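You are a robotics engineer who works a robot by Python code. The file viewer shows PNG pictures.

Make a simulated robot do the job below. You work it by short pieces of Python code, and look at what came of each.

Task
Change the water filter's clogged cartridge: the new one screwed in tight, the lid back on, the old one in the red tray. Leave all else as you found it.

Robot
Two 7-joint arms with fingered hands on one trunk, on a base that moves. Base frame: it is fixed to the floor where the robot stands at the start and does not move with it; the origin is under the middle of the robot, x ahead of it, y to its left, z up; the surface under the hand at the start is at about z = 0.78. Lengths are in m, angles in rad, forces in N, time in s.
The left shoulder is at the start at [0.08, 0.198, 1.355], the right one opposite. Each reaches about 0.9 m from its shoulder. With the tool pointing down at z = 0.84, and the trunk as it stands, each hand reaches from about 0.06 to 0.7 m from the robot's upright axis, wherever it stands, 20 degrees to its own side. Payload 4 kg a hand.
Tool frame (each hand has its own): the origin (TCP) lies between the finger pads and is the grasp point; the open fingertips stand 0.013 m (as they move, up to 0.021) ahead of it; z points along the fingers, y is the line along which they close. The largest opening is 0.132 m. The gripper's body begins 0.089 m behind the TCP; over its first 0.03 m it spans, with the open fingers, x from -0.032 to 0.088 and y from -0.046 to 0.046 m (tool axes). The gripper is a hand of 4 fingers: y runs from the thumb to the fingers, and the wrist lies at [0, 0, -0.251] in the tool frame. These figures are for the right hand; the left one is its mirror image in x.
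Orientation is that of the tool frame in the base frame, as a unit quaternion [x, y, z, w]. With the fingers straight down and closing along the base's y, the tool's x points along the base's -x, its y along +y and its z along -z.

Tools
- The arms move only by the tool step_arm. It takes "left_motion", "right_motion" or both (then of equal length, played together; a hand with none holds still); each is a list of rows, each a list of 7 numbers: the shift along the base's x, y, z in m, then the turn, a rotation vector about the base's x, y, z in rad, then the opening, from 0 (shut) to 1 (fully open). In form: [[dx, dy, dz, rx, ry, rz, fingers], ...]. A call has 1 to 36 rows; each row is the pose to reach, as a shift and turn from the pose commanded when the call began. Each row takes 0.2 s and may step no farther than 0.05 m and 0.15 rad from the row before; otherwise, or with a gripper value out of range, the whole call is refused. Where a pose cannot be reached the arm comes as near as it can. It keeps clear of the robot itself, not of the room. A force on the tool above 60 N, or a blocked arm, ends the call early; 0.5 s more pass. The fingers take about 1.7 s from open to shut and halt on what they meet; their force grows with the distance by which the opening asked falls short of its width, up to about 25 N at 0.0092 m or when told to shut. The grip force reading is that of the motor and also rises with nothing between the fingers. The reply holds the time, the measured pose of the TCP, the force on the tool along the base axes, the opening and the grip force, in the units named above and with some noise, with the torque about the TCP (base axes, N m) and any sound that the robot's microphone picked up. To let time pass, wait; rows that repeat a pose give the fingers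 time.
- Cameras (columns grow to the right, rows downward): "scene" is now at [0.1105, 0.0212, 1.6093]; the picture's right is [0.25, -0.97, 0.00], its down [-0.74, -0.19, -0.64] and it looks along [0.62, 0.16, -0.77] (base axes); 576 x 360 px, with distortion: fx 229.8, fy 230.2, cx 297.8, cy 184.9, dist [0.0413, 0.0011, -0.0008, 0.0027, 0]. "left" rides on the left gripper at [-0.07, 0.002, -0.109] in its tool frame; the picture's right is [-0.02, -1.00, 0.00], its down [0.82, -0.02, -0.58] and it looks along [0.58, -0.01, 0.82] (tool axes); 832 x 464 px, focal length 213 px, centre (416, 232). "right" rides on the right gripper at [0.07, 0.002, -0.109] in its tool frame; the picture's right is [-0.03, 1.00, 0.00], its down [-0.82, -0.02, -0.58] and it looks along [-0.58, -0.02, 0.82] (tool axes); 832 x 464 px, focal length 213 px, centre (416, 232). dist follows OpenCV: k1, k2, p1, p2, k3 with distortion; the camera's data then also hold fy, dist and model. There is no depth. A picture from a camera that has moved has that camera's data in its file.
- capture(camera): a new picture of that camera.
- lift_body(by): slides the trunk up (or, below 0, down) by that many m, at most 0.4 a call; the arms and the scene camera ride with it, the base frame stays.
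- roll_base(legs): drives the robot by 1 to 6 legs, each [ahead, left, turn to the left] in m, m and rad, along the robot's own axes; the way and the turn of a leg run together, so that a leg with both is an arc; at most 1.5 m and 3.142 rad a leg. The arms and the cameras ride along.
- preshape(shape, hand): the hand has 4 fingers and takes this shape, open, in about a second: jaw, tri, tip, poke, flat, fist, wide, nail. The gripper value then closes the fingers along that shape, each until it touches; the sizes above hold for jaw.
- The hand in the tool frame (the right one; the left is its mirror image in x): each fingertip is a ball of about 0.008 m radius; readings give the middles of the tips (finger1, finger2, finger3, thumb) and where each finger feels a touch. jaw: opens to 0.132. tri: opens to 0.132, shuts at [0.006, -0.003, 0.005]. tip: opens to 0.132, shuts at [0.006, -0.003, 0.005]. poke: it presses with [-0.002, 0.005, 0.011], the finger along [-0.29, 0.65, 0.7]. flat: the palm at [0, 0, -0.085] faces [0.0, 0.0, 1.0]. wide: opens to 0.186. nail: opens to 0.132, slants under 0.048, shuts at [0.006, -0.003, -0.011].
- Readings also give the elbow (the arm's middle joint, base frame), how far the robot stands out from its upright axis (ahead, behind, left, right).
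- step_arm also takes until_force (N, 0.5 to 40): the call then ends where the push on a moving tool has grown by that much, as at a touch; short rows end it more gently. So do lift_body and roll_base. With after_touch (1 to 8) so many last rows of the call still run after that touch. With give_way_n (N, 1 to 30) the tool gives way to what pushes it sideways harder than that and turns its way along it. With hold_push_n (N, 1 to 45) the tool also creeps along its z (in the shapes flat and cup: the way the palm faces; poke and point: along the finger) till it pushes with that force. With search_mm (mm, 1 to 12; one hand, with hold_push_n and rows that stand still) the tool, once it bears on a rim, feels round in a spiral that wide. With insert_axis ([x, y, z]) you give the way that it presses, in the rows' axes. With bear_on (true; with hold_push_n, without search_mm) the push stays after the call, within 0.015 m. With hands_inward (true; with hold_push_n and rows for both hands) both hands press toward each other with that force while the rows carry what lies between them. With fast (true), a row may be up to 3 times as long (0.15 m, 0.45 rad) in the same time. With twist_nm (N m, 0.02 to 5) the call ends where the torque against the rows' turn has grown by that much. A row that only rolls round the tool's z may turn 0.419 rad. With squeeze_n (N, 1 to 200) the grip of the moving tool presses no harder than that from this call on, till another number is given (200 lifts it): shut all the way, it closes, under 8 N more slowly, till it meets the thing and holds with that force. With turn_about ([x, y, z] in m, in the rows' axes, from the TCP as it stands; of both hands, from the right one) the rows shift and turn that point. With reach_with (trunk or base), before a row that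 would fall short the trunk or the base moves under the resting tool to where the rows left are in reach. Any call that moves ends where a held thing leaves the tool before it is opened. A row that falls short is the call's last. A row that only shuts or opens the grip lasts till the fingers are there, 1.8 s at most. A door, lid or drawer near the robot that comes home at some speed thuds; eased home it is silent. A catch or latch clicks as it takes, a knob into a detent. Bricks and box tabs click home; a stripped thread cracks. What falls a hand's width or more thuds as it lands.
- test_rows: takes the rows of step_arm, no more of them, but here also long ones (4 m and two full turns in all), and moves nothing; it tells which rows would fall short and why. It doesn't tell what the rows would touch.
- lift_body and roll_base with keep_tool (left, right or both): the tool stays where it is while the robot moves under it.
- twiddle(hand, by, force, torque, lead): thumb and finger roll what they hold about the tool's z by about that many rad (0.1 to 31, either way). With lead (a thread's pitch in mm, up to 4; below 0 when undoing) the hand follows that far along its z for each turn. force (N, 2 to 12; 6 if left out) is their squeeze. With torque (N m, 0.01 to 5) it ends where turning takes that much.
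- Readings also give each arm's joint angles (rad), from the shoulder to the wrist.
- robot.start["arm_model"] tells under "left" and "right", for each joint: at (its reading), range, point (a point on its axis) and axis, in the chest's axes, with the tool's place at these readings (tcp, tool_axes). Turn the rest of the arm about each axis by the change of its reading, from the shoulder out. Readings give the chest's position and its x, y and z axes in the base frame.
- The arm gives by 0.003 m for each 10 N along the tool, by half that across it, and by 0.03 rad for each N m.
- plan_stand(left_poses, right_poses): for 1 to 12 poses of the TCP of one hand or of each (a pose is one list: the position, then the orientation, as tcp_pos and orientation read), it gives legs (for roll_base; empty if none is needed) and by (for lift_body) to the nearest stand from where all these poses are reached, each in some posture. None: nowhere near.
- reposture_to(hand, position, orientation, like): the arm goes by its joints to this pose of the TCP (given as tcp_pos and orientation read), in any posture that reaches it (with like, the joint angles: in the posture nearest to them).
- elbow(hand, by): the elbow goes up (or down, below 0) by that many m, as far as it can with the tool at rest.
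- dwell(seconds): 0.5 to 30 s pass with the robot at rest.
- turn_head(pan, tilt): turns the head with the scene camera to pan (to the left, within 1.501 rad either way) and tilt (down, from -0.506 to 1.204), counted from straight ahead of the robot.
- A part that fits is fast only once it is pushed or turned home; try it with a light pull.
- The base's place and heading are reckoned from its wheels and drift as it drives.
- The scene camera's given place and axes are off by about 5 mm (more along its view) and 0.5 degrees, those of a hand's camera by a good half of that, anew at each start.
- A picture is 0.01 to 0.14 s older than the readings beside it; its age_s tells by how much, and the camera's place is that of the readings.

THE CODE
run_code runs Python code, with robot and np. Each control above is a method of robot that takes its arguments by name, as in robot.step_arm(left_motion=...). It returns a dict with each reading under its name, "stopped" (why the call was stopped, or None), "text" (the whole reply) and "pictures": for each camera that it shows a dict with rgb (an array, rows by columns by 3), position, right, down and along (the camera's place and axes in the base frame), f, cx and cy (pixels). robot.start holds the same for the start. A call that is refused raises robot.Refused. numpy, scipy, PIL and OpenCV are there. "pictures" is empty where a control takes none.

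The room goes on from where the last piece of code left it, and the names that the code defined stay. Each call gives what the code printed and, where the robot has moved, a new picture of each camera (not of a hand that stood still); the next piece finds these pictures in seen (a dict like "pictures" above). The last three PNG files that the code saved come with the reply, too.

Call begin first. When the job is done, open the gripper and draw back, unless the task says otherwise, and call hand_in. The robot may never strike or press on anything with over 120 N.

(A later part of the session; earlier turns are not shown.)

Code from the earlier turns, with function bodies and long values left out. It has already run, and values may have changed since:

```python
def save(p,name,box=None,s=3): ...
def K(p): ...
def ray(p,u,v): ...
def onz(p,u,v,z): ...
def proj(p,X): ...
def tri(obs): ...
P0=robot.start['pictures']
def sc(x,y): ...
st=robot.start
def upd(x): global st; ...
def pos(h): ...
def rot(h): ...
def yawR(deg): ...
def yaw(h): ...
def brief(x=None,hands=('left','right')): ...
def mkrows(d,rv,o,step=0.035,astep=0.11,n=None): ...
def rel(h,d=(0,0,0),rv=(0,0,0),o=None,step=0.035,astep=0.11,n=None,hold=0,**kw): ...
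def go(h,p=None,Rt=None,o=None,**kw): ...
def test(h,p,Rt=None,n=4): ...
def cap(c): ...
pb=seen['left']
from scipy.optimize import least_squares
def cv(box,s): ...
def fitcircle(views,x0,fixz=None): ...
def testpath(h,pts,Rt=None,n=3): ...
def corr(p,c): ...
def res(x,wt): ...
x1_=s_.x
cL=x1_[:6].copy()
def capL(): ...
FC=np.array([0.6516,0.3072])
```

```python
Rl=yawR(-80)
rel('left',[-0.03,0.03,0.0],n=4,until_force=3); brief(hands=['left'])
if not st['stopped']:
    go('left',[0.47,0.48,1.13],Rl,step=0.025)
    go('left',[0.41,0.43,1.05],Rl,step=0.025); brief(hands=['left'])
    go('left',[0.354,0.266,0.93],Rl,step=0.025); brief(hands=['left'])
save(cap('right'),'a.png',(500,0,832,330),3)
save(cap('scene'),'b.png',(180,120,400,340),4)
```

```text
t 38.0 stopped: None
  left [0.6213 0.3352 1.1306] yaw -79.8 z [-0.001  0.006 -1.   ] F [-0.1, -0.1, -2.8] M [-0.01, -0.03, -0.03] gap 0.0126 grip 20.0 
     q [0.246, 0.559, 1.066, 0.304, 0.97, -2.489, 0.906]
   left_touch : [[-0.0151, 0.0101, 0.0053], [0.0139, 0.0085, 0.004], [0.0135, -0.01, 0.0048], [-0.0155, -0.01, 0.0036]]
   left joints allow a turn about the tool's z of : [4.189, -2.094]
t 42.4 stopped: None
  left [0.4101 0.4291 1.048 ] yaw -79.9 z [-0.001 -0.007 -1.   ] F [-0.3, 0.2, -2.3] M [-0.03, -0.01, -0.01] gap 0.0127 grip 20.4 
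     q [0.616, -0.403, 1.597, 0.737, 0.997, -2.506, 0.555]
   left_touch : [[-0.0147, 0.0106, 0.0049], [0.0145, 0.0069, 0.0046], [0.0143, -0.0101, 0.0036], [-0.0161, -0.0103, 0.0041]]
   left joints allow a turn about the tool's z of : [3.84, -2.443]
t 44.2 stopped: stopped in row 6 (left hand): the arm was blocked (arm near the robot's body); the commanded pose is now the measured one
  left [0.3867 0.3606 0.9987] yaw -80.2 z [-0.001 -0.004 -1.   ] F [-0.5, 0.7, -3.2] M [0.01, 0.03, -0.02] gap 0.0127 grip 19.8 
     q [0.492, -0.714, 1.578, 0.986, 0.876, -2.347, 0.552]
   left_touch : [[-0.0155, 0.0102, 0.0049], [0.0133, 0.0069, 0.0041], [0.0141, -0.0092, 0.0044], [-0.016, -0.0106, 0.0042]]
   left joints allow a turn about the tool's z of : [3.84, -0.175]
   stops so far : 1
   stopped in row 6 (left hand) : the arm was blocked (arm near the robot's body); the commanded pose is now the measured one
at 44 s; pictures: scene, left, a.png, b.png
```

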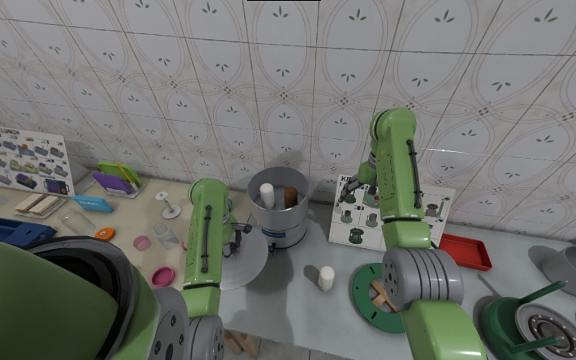

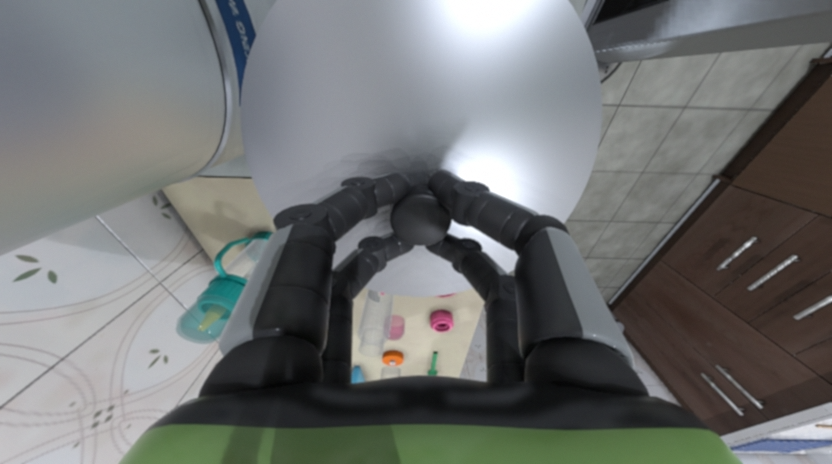

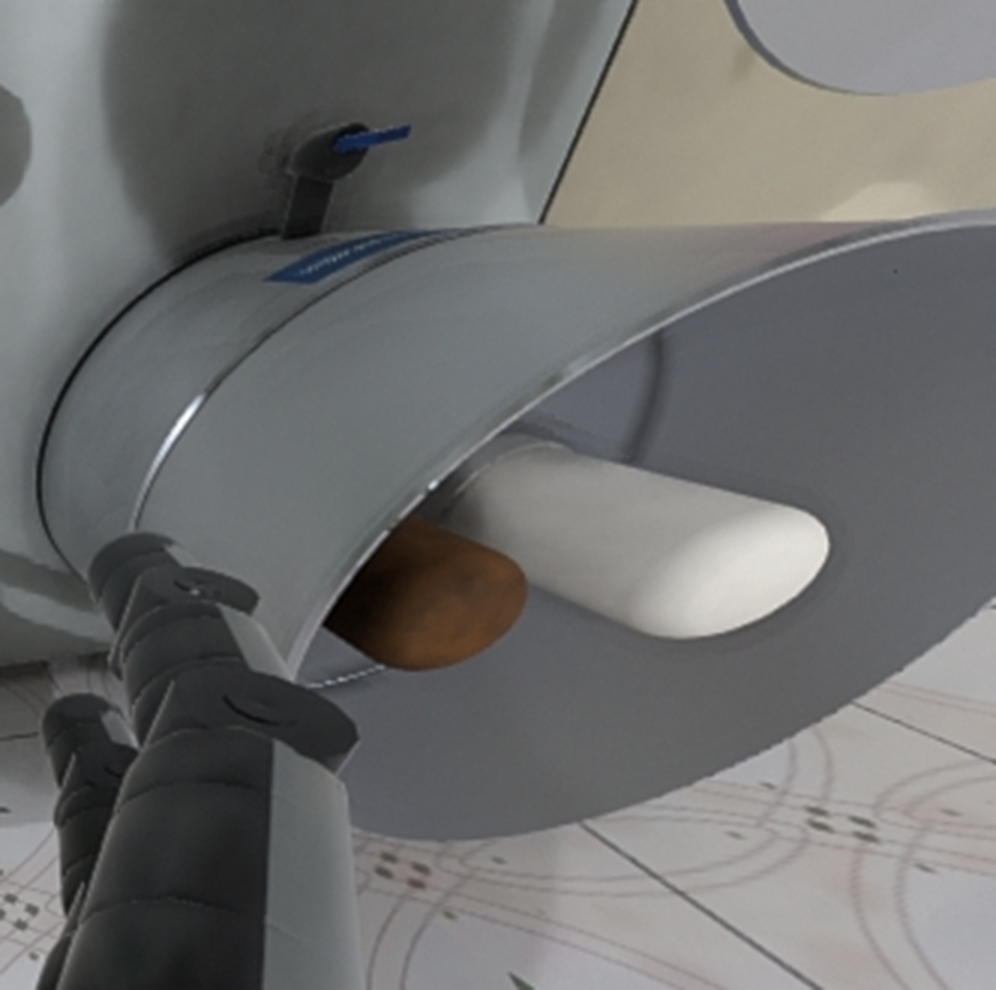

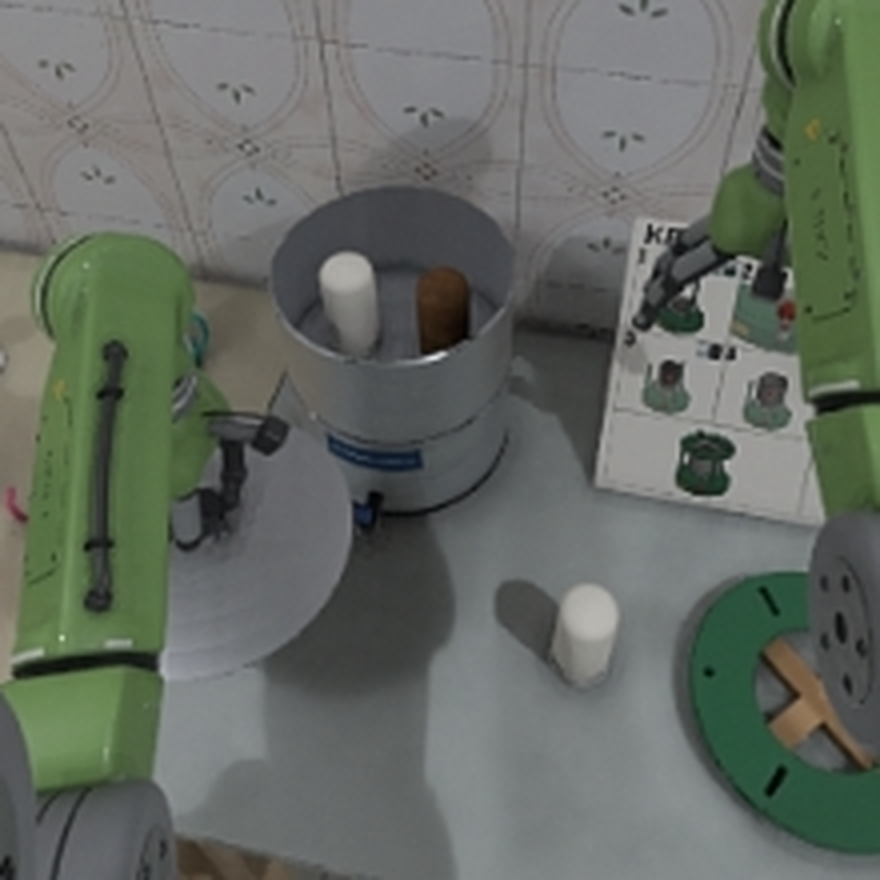

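```python
l0=corr(P0['left'],cL)
print('cup',onz(l0,160,90,0.78),'ring',onz(l0,265,80,0.785),'ring handle',onz(l0,305,63,0.80),'pink',onz(l0,255,185,0.785),'yellow',onz(l0,334,197,0.785),'seam',onz(l0,412,230,0.78),onz(l0,371,0,0.78),'edge',onz(l0,831,184,0.78))
rr=cap('right'); pbq=corr(pb,cL)
print('tap lever tip',tri([(rr,500+408/3,132/3),(pbq,411,68)]))
print(st['left_elbow'])
print(testpath('left',[[0.38,0.35,0.93],[0.354,0.266,0.89],[0.354,0.266,0.82]],n=4))
```

```text
cup [0.4075 0.7084 0.78  ] ring [0.4212 0.5724 0.785 ] ring handle [0.4375 0.5147 0.8   ] pink [0.2886 0.6376 0.785 ] yellow [0.2723 0.5203 0.785 ] seam [0.2098 0.3962 0.78  ] [0.4907 0.4425 0.78  ] edge [ 0.3157 -0.2361  0.78  ]
tap lever tip (array([0.5035, 0.2831, 0.8706]), [np.float64(0.0004932240887224885), np.float64(0.0004932240887223809)])
[0.1133, 0.2178, 1.2011]
every row is in reach
left fingertips at the last pose, as now bent (base frame): [[0.37, 0.251, 0.815], [0.359, 0.285, 0.816], [0.339, 0.282, 0.816], [0.345, 0.244, 0.816]]
at 44 s; pictures: scene
```

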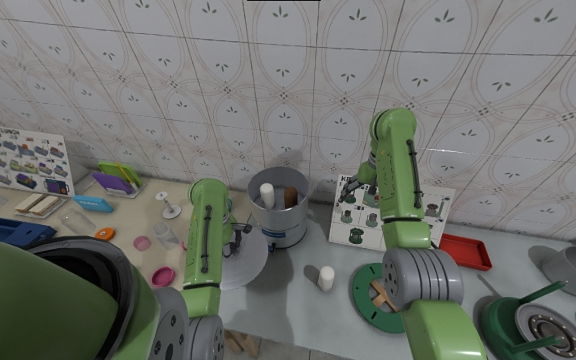

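```python
go('left',[0.385,0.36,0.93],Rl,step=0.02); brief(hands=['left']);print(st['left_elbow'])
if not st['stopped']:
    go('left',[0.36,0.29,0.89],Rl,step=0.015); brief(hands=['left']);print(st['left_elbow'])
save(cap('scene'),'b.png',(180,120,400,340),4)
```

```text
t 45.5 stopped: None
  left [0.3853 0.3611 0.9288] yaw -79.9 z [-0.     0.006 -1.   ] F [-0.4, 0.3, -2.1] M [0.0, -0.01, 0.02] gap 0.0127 grip 19.7 
     q [0.49, -0.651, 1.365, 1.004, 0.724, -2.119, 0.415]
   left_touch : [[-0.0144, 0.0098, 0.0042], [0.014, 0.0061, 0.0044], [0.0138, -0.0094, 0.0037], [-0.0161, -0.0104, 0.0042]]
   left joints allow a turn about the tool's z of : [3.665, -1.92]
   stops so far : 1
[0.1129, 0.2136, 1.1725]
t 46.6 stopped: stopped in row 4 (left hand): the arm was blocked (arm near the robot's body); the commanded pose is now the measured one
  left [0.3772 0.339  0.918 ] yaw -79.9 z [ 0.002  0.006 -1.   ] F [2.1, -0.3, -2.7] M [0.0, -0.02, 0.03] gap 0.0127 grip 20.1 
     q [0.438, -0.721, 1.361, 1.051, 0.698, -2.075, 0.442]
   left_touch : [[-0.0143, 0.0097, 0.0045], [0.0136, 0.0073, 0.0037], [0.015, -0.0094, 0.0033], [-0.0156, -0.0103, 0.0048]]
   left joints allow a turn about the tool's z of : [3.665, -0.175]
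   stops so far : 2
   stopped in row 4 (left hand) : the arm was blocked (arm near the robot's body); the commanded pose is now the measured one
[0.0969, 0.2064, 1.1716]
at 47 s; pictures: scene, left, b.png
```

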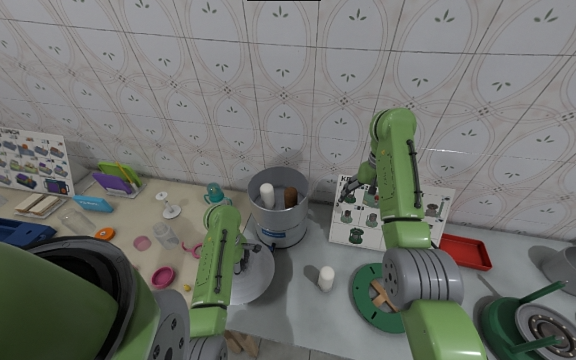

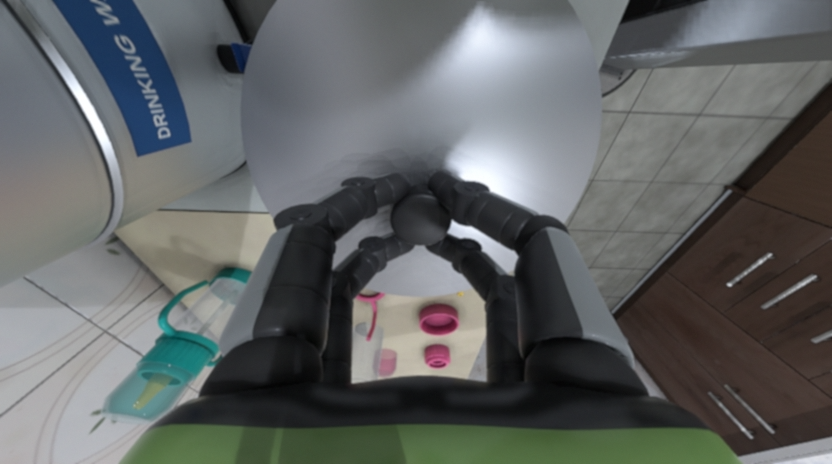

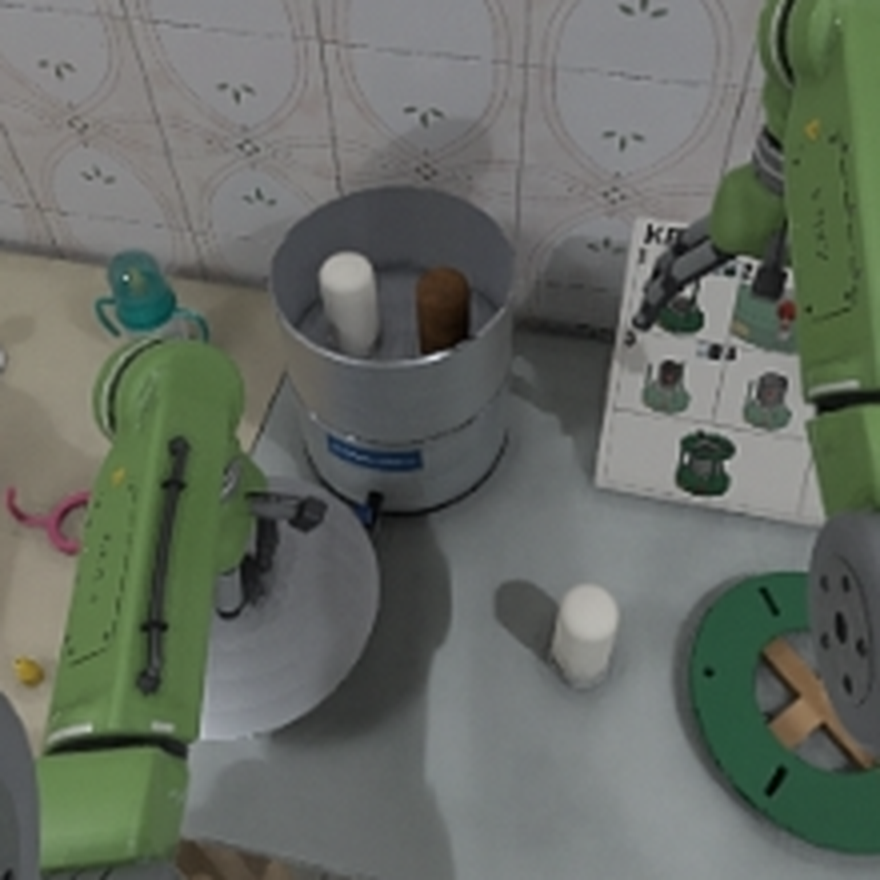

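```python
upd(robot.elbow(hand='left',by=-0.025)); brief(hands=['left']);print(st['left_elbow'])
print(testpath('left',[[0.36,0.29,0.89],[0.36,0.285,0.825]],n=4))
```

```text
t 47.3 stopped: None
  left [0.3778 0.3391 0.9171] yaw -79.9 z [ 0.002  0.006 -1.   ] F [-0.4, 0.0, -3.1] M [0.01, 0.0, 0.01] gap 0.0127 grip 20.1 
     q [0.44, -0.723, 1.36, 1.051, 0.698, -2.073, 0.44]
   left_touch : [[-0.0151, 0.0102, 0.0046], [0.0141, 0.0072, 0.0045], [0.0147, -0.0095, 0.0039], [-0.0158, -0.0101, 0.0044]]
   stops so far : 2
[0.0969, 0.2064, 1.1716]
every row is in reach
left fingertips at the last pose, as now bent (base frame): [[0.375, 0.27, 0.822], [0.365, 0.304, 0.823], [0.345, 0.301, 0.823], [0.351, 0.263, 0.823]]
at 47 s; pictures: scene
```

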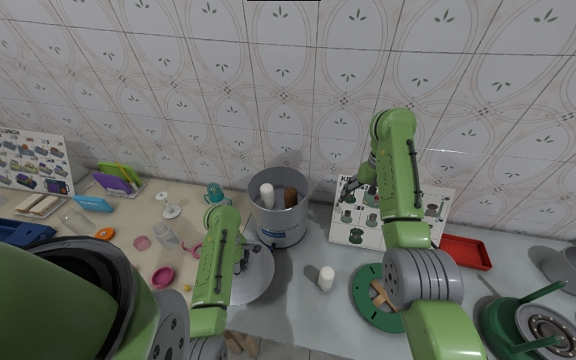

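```python
go('left',[0.372,0.342,0.865],Rl,until_force=3); brief(hands=['left']);print(st['left_elbow'])
save(cap('scene'),'b.png',(180,120,400,340),4)
```

```text
t 50.0 stopped: None
  left [0.3717 0.342  0.8665] yaw -79.9 z [ 0.001  0.004 -1.   ] F [0.7, -0.3, -1.2] M [-0.03, -0.02, -0.03] gap 0.0127 grip 19.9 
     q [0.457, -0.658, 1.22, 1.012, 0.613, -1.913, 0.335]
   left_touch : [[-0.0154, 0.0091, 0.0051], [0.0142, 0.0073, 0.0038], [0.0144, -0.0083, 0.0036], [-0.0166, -0.0099, 0.0037]]
   left joints allow a turn about the tool's z of : [3.491, -1.92]
   stops so far : 2
[0.0941, 0.205, 1.155]
at 50 s; pictures: scene, left, b.png
```

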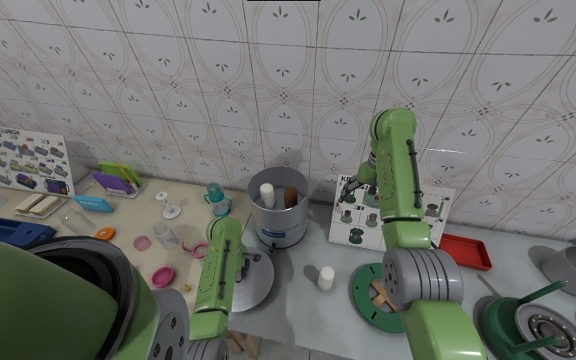

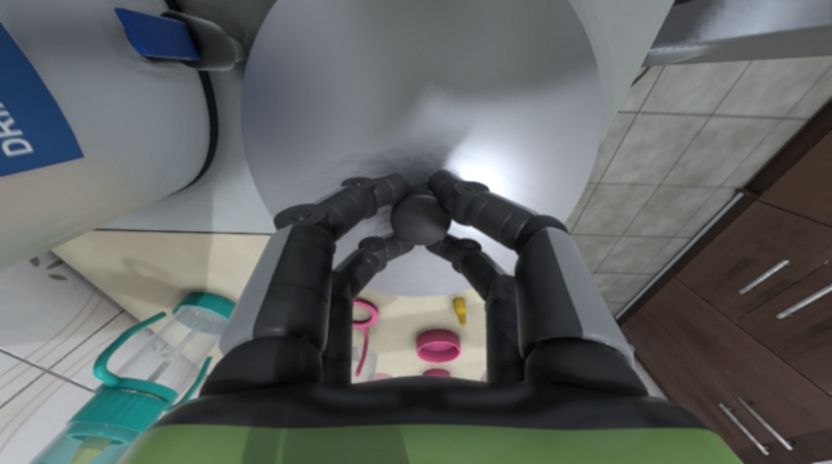

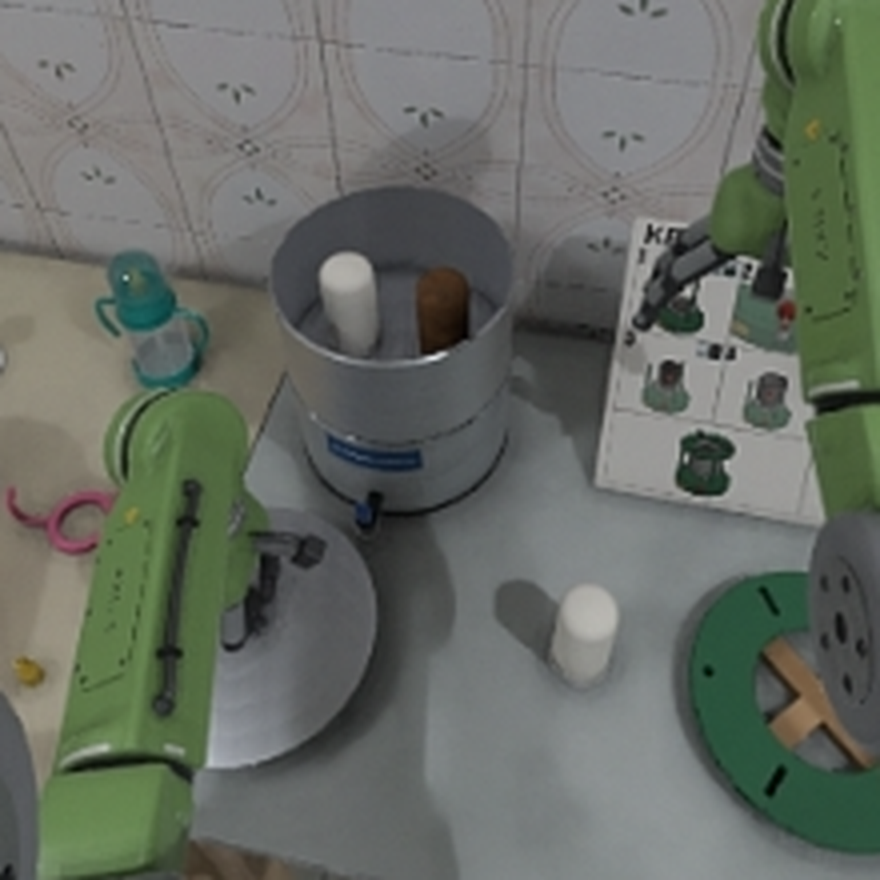

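```python
go('left',[0.371,0.341,0.812],Rl,step=0.004,until_force=2.5); brief(hands=['left']);print(st['left_elbow'])
upd(robot.dwell(seconds=0.6)); print(st['left_mean force'])
```

```text
t 52.9 stopped: stopped in row 12 (left hand): the force on the tool changed by as much as was asked; the commanded pose now lies on the row's line, as far along as the tool got
  left [0.3719 0.3422 0.8274] yaw -79.9 z [-0.002  0.001 -1.   ] F [-0.6, -0.3, -0.9] M [-0.01, 0.0, 0.01] gap 0.0129 grip 20.3 
     q [0.456, -0.59, 1.112, 0.96, 0.553, -1.784, 0.276]
   left_touch : [[-0.015, 0.0096, 0.0045], [0.0142, 0.0075, 0.0046], [0.0136, -0.0085, 0.0041], [-0.0174, -0.0101, 0.0045]]
   left joints allow a turn about the tool's z of : [3.316, -2.793]
   stops so far : 2
   stopped in row 12 (left hand) : the force on the tool changed by as much as was asked; the commanded pose now lies on the row's line, as far along as the tool got
[0.1012, 0.2067, 1.1425]
[0.12, 0.19, -2.01]
at 54 s; pictures: scene, left
```

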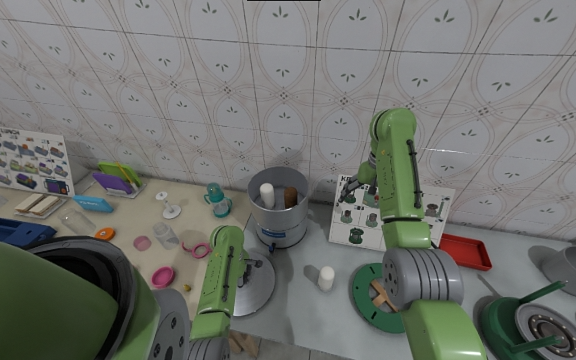

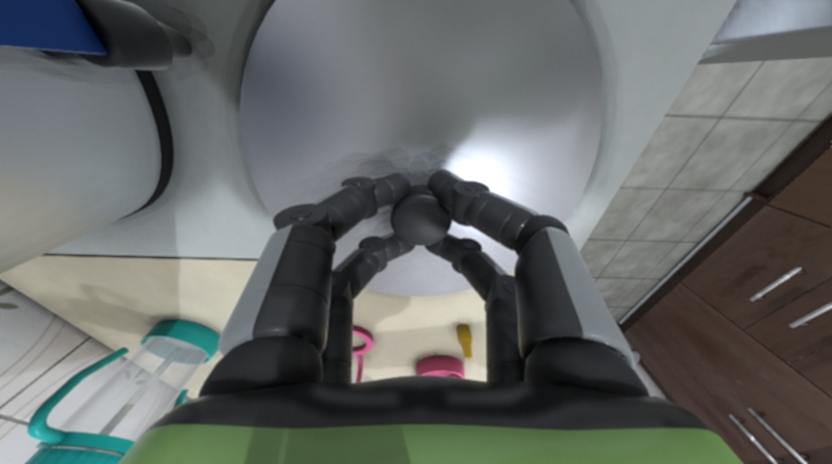

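```python
def mf(h='left'): return np.array(st[h+'_mean force'])
for i in range(12):
    rel('left',[0,0,-0.001],n=1,hold=4); print(pos('left'),mf())
    if mf()[2]>-0.3: break
```

```text
[0.3708 0.3401 0.8268] [-0.43  0.04 -1.33]
[0.371  0.3405 0.8267] [0.55 1.28 1.64]
at 56 s; pictures: scene
```

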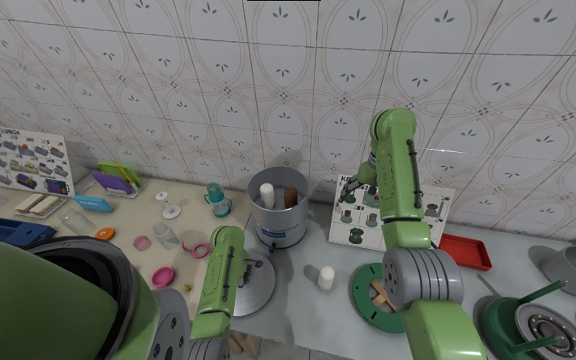

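```python
lid_rest=(pos('left').copy(),rot('left'))
rel('left',o=0.5,hold=1)
rel('left',[0.003,0.003,0.05],step=0.02); brief(hands=['left'])
for p in ([0.40,0.39,0.95],[0.43,0.43,1.07],[0.52,0.38,1.13]):
    go('left',p,Rl)
    if st['stopped']: break
brief(hands=['left'])
if not st['stopped']:
    go('left',[0.64,0.285,1.12],yawR(-170)); brief(hands=['left'])
    v1=capL(); save(v1,'a.png',(250,0,590,280),4)
```

```text
t 59.3 stopped: None
  left [0.3743 0.3445 0.8762] yaw -79.9 z [-0.     0.003 -1.   ] F [0.3, 0.3, -0.8] M [0.01, 0.03, 0.03] gap 0.0665 grip 0.1 
     q [0.461, -0.663, 1.25, 1.007, 0.628, -1.941, 0.346]
   left joints allow a turn about the tool's z of : [3.491, -1.745]
   stops so far : 2
t 63.7 stopped: None
  left [0.5202 0.3837 1.1327] yaw -79.8 z [ 0.  0. -1.] F [-1.0, -0.4, 0.7] M [-0.03, 0.01, 0.02] gap 0.0665 grip 0.0 
     q [0.398, 0.099, 1.618, 0.241, 1.028, -2.555, 0.81]
   left joints allow a turn about the tool's z of : [4.014, -2.269]
   stops so far : 2
t 67.2 stopped: None
  left [0.6397 0.2821 1.1169] yaw -170.4 z [ 0.002 -0.002 -1.   ] F [0.6, -0.2, -0.7] M [-0.01, 0.0, 0.01] gap 0.0665 grip 0.1 
     q [0.15, 0.588, 0.892, 0.469, 1.011, -2.532, -0.541]
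   left joints allow a turn about the tool's z of : [2.618, -3.665]
   stops so far : 2
at 67 s; pictures: scene, left, a.png
```

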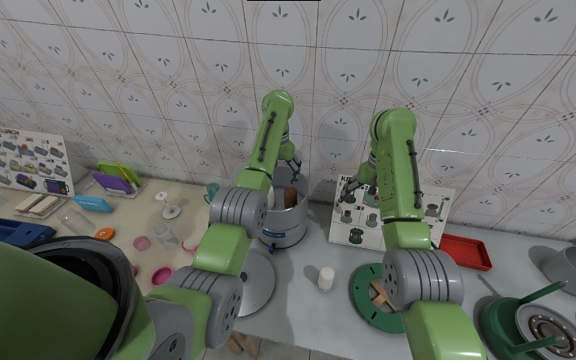

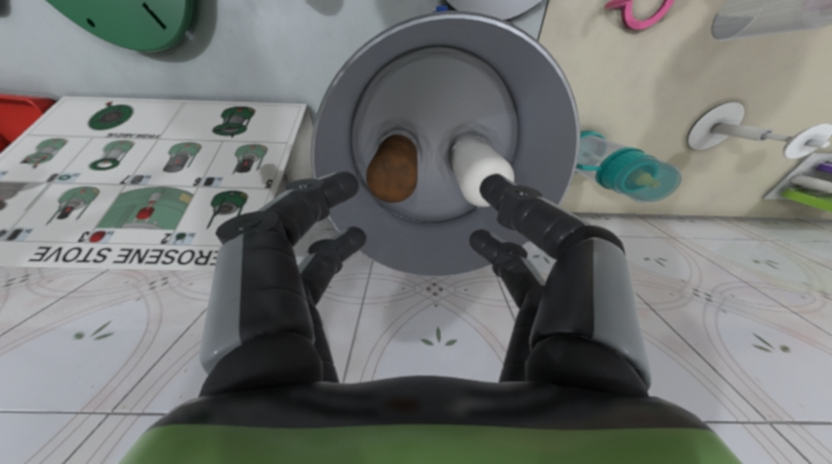

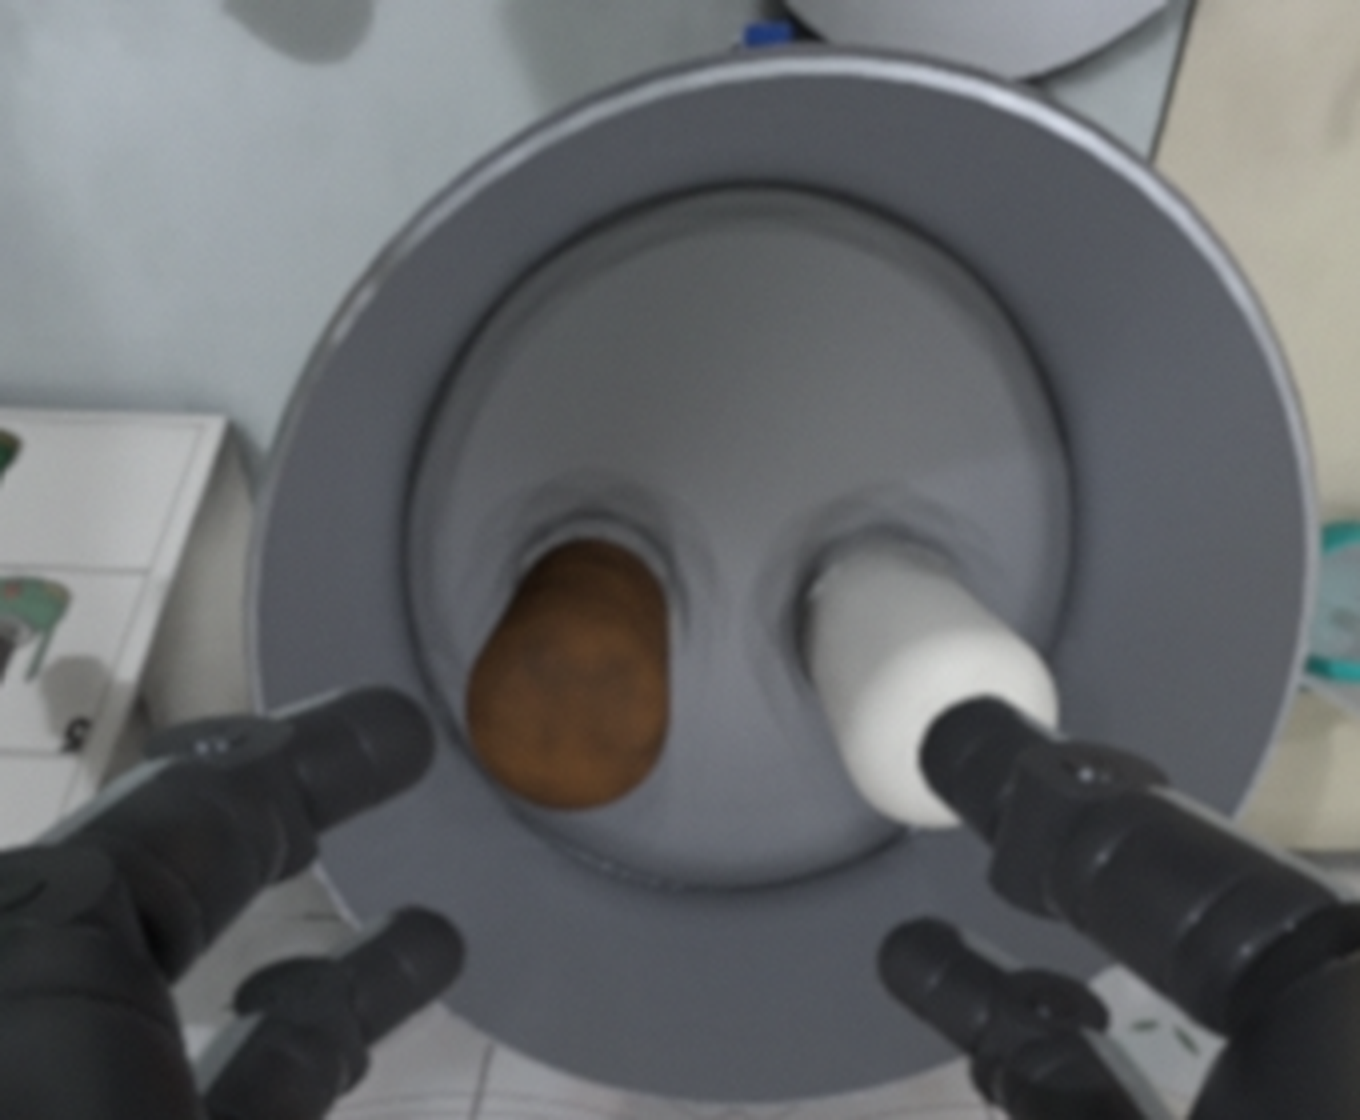

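```python
go('left',[0.66,0.258,1.11],yawR(-80),o=0.7); v2=capL()
go('left',[0.66,0.258,1.11],yawR(10)); v3=capL(); brief(hands=['left'])
save(v2,'a.png',(250,0,590,280),4);save(v3,'b.png',(250,0,590,280),4)
```

```text
t 74.0 stopped: None
  left [0.6594 0.2591 1.1097] yaw 10.0 z [-0.004 -0.002 -1.   ] F [-1.1, 0.1, -0.6] M [-0.02, -0.01, 0.02] gap 0.089 grip 0.0 
     q [0.105, 0.726, 1.0, 0.017, 0.761, -2.173, 2.402]
   left joints allow a turn about the tool's z of : [5.934, -0.524]
   stops so far : 2
at 74 s; pictures: scene, left, a.png, b.png
```

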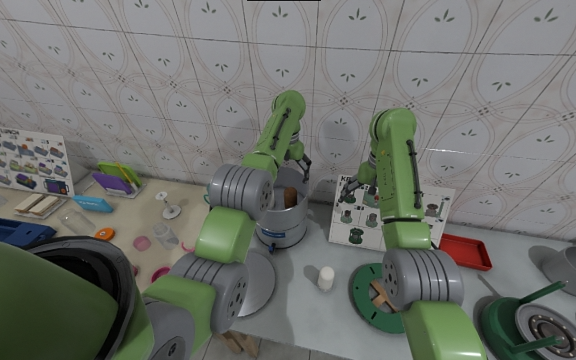

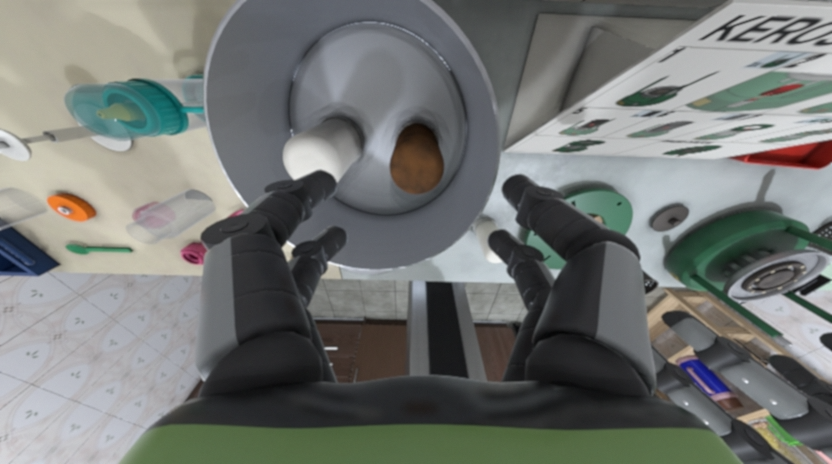

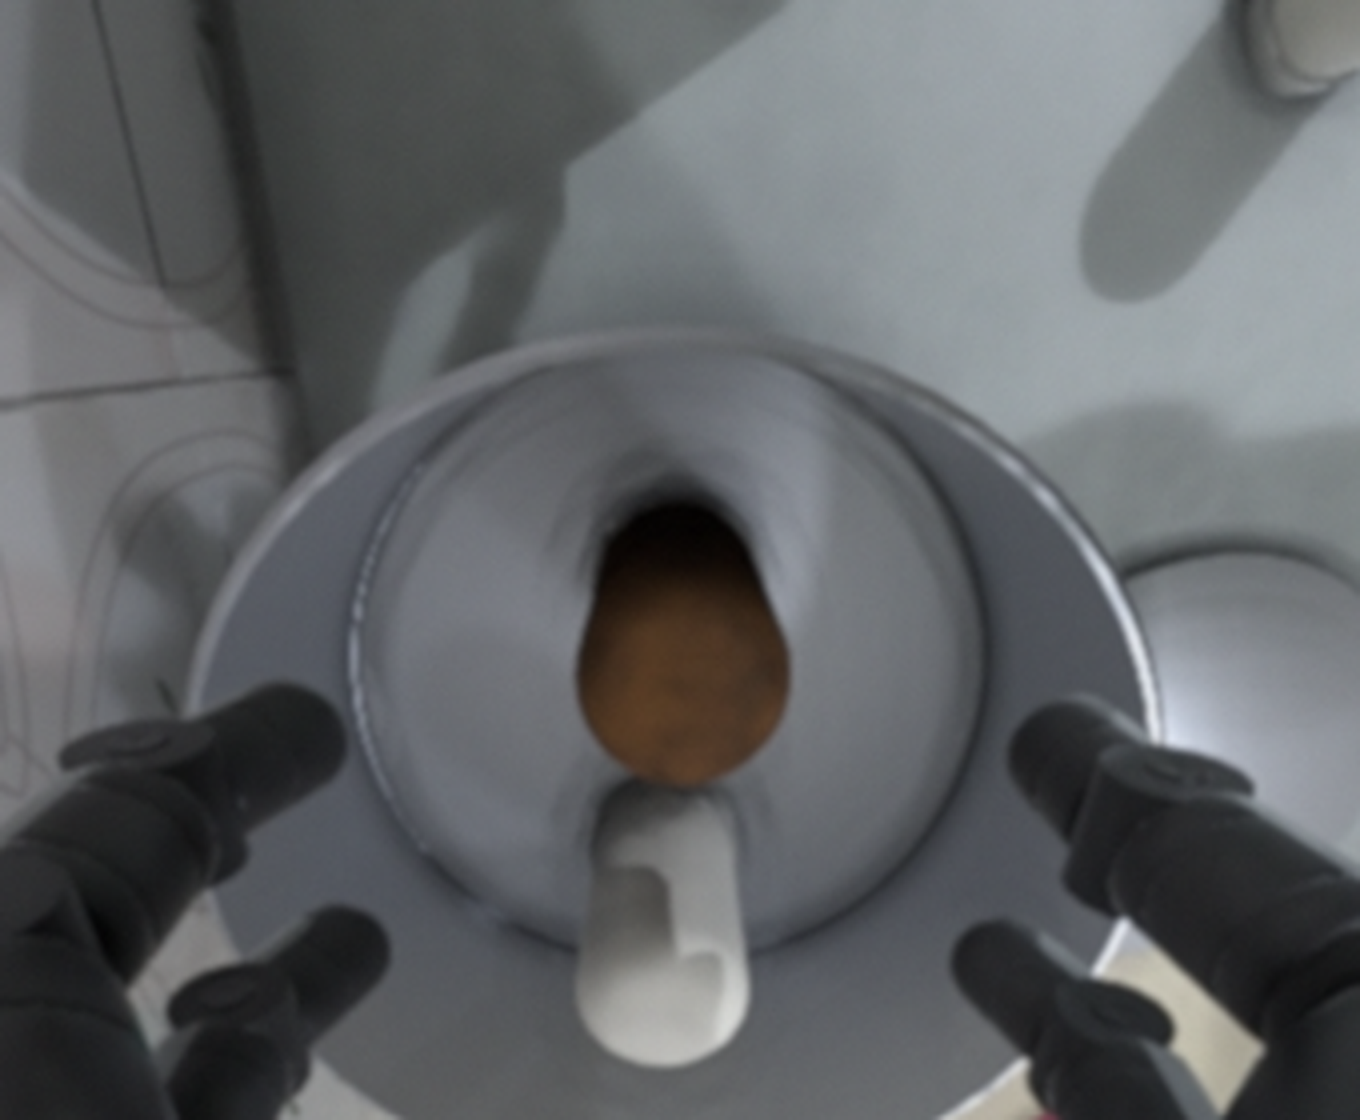

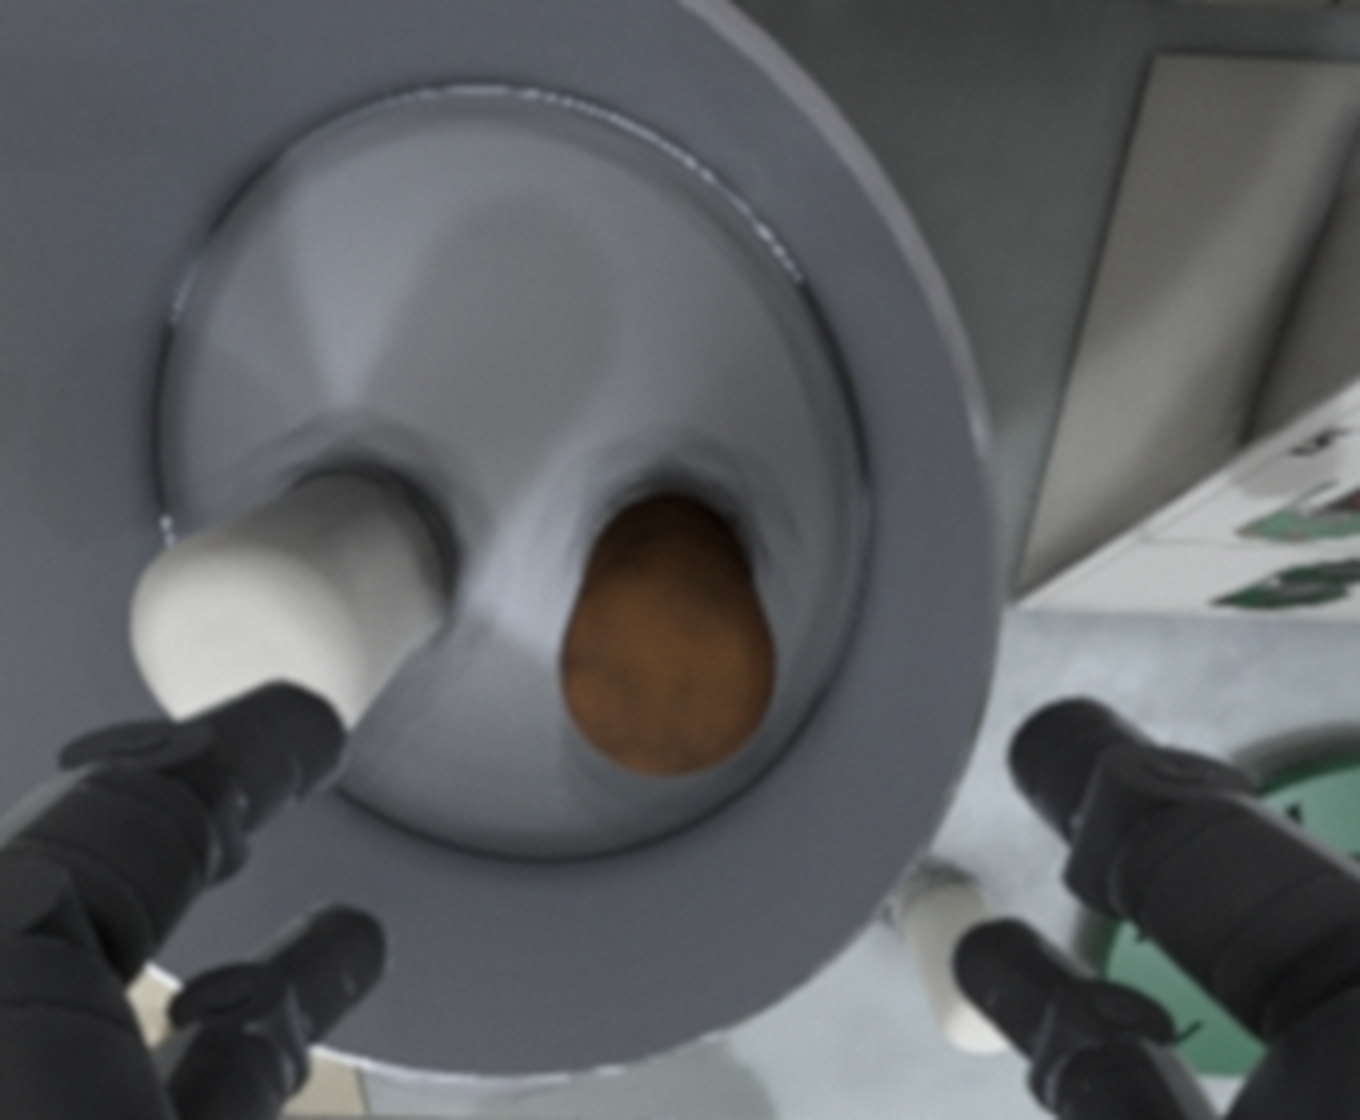

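```python
E=cv((250,0),4)
def sil_res(p,uv,cx,cy,Rr,zt,fr,zb):
    o,r_=ray(p,*uv); t=np.linspace(0.03,0.6,1500)[:,None]; X=o+t*r_
    rho=np.hypot(X[:,0]-cx,X[:,1]-cy)
    a=rho-(Rr-fr); b=X[:,2]-(zt-fr)
    d=np.hypot(np.maximum(a,0),np.maximum(b,0))+np.minimum(np.maximum(a,b),0)-fr
    d=np.maximum(d,zb-X[:,2])
    return d.min()
sil=[(v1,[(585,540),(525,578),(490,640),(468,705),(495,778),(570,809),(640,780),(669,700),(668,610),(640,560)]),
(v2,[(610,545),(590,610),(577,675),(605,752),(685,787),(762,752),(791,675),(772,605),(750,545),(680,502)]),
(v3,[(665,493),(600,535),(575,605),(560,665),(590,742),(668,777),(745,742),(776,665),(762,600),(740,530)])]
f=lambda x:[sil_res(p,E(*q),*x) for p,pts in sil for q in pts]
s_=least_squares(f,[0.66,0.258,0.027,1.01,0.012,0.91],x_scale=0.01,diff_step=1e-4);print(s_.x,s_.fun); oldfit=s_.x
sil2=[(v1,[(1058,715),(1030,655),(950,570),(820,690),(850,775),(900,820)]),(v2,[(577,990),(600,1042),(665,1067),(730,1042),(750,990),(738,850),(592,860)]),(v3,[(132,625),(165,555),(260,508),(160,700),(400,670)])]
f=lambda x:[sil_res(p,E(*q),*x,0.9) for p,pts in sil2 for q in pts]
s_=least_squares(f,[0.64,0.36,0.027,1.01,0.012],x_scale=0.01,diff_step=1e-4);print(s_.x,s_.fun); keepfit=s_.x
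fl=[(v1,[(750,183),(407,540),(1076,500),(720,892),(500,300),(1000,310)]),(v2,[(352,660),(987,650),(430,852),(880,870),(420,465),(920,440)]),(v3,[(480,90),(156,430),(870,510),(550,860),(800,280),(780,750)])]
print('floor',fitcircle([(p,[E(*q) for q in pts]) for p,pts in fl],[0.65,0.307,0.11,0.91]))
rm=[(v1,[(820,56),(250,600),(1318,540),(750,1102),(1180,200),(400,240)]),(v2,[(670,325),(190,700),(1163,720),(330,445),(1010,450)]),(v3,[(715,0),(1000,580),(520,1083),(880,920),(930,265)])]
print('rim',fitcircle([(p,[E(*q) for q in pts]) for p,pts in rm],[0.65,0.307,0.11,1.04]))
```

```text
[0.6591 0.2592 0.025  1.0412 0.0252 0.9366] [-0.0009 -0.0008 -0.0013 -0.0011 -0.0001 -0.0002  0.0002  0.0004 -0.0002 -0.0008 -0.0006 -0.001  -0.0011 -0.      0.001   0.0016  0.0012  0.0006  0.001
  0.0003  0.001   0.     -0.0004 -0.0004 -0.0008 -0.0007 -0.0003  0.0005  0.0009  0.002 ]
[0.6434 0.352  0.0258 1.0307 0.0125] [ 0.0003 -0.0019  0.0003 -0.001   0.      0.0005 -0.0005 -0.0003  0.0002  0.0007  0.0001  0.0019  0.0004 -0.0001  0.0004  0.0007 -0.0009 -0.0008]
floor (array([0.6522, 0.306 , 0.1123, 0.9168]), array([-0.0003, -0.0007,  0.0013,  0.0026, -0.0002, -0.0011, -0.0003,  0.0014, -0.0011, -0.0033, -0.0016,  0.0039, -0.0006,  0.0016,  0.0002,  0.0006, -0.0006,
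       -0.0018]))
rim (array([0.6517, 0.3056, 0.114 , 1.0391]), array([-0.0013, -0.0013,  0.001 , -0.0011, -0.0001, -0.0013,  0.0001, -0.001 ,  0.0013,  0.0003, -0.0002,  0.0009,  0.0003,  0.0003,  0.0012,  0.0009]))
at 74 s; pictures: none, as the robot has not moved
```

```python
OC=np.array([0.6592,0.2590])
go('left',[*OC,1.07],yawR(-80),o=0.42); brief(hands=['left']); print(st['left_fingertips'])
v4=capL(); save(v4,'a.png',(180,100,660,420),3)
r4=cap('right'); save(r4,'b.png',(560,60,832,464),3)
```

```text
t 77.7 stopped: None
  left [0.6588 0.2565 1.0684] yaw -80.0 z [ 0.    -0.003 -1.   ] F [0.7, 0.3, 0.0] M [-0.01, 0.01, 0.0] gap 0.0552 grip 0.0 
     q [0.103, 0.646, 0.815, 0.326, 0.799, -2.234, 0.869]
   left joints allow a turn about the tool's z of : [4.189, -2.094]
   stops so far : 2
[[-0.0179, 0.0358, 0.0044], [0.0179, 0.0348, 0.0047], [0.0175, -0.0357, 0.005], [-0.0192, -0.0356, 0.0045]]
at 78 s; pictures: scene, left, a.png, b.png
```

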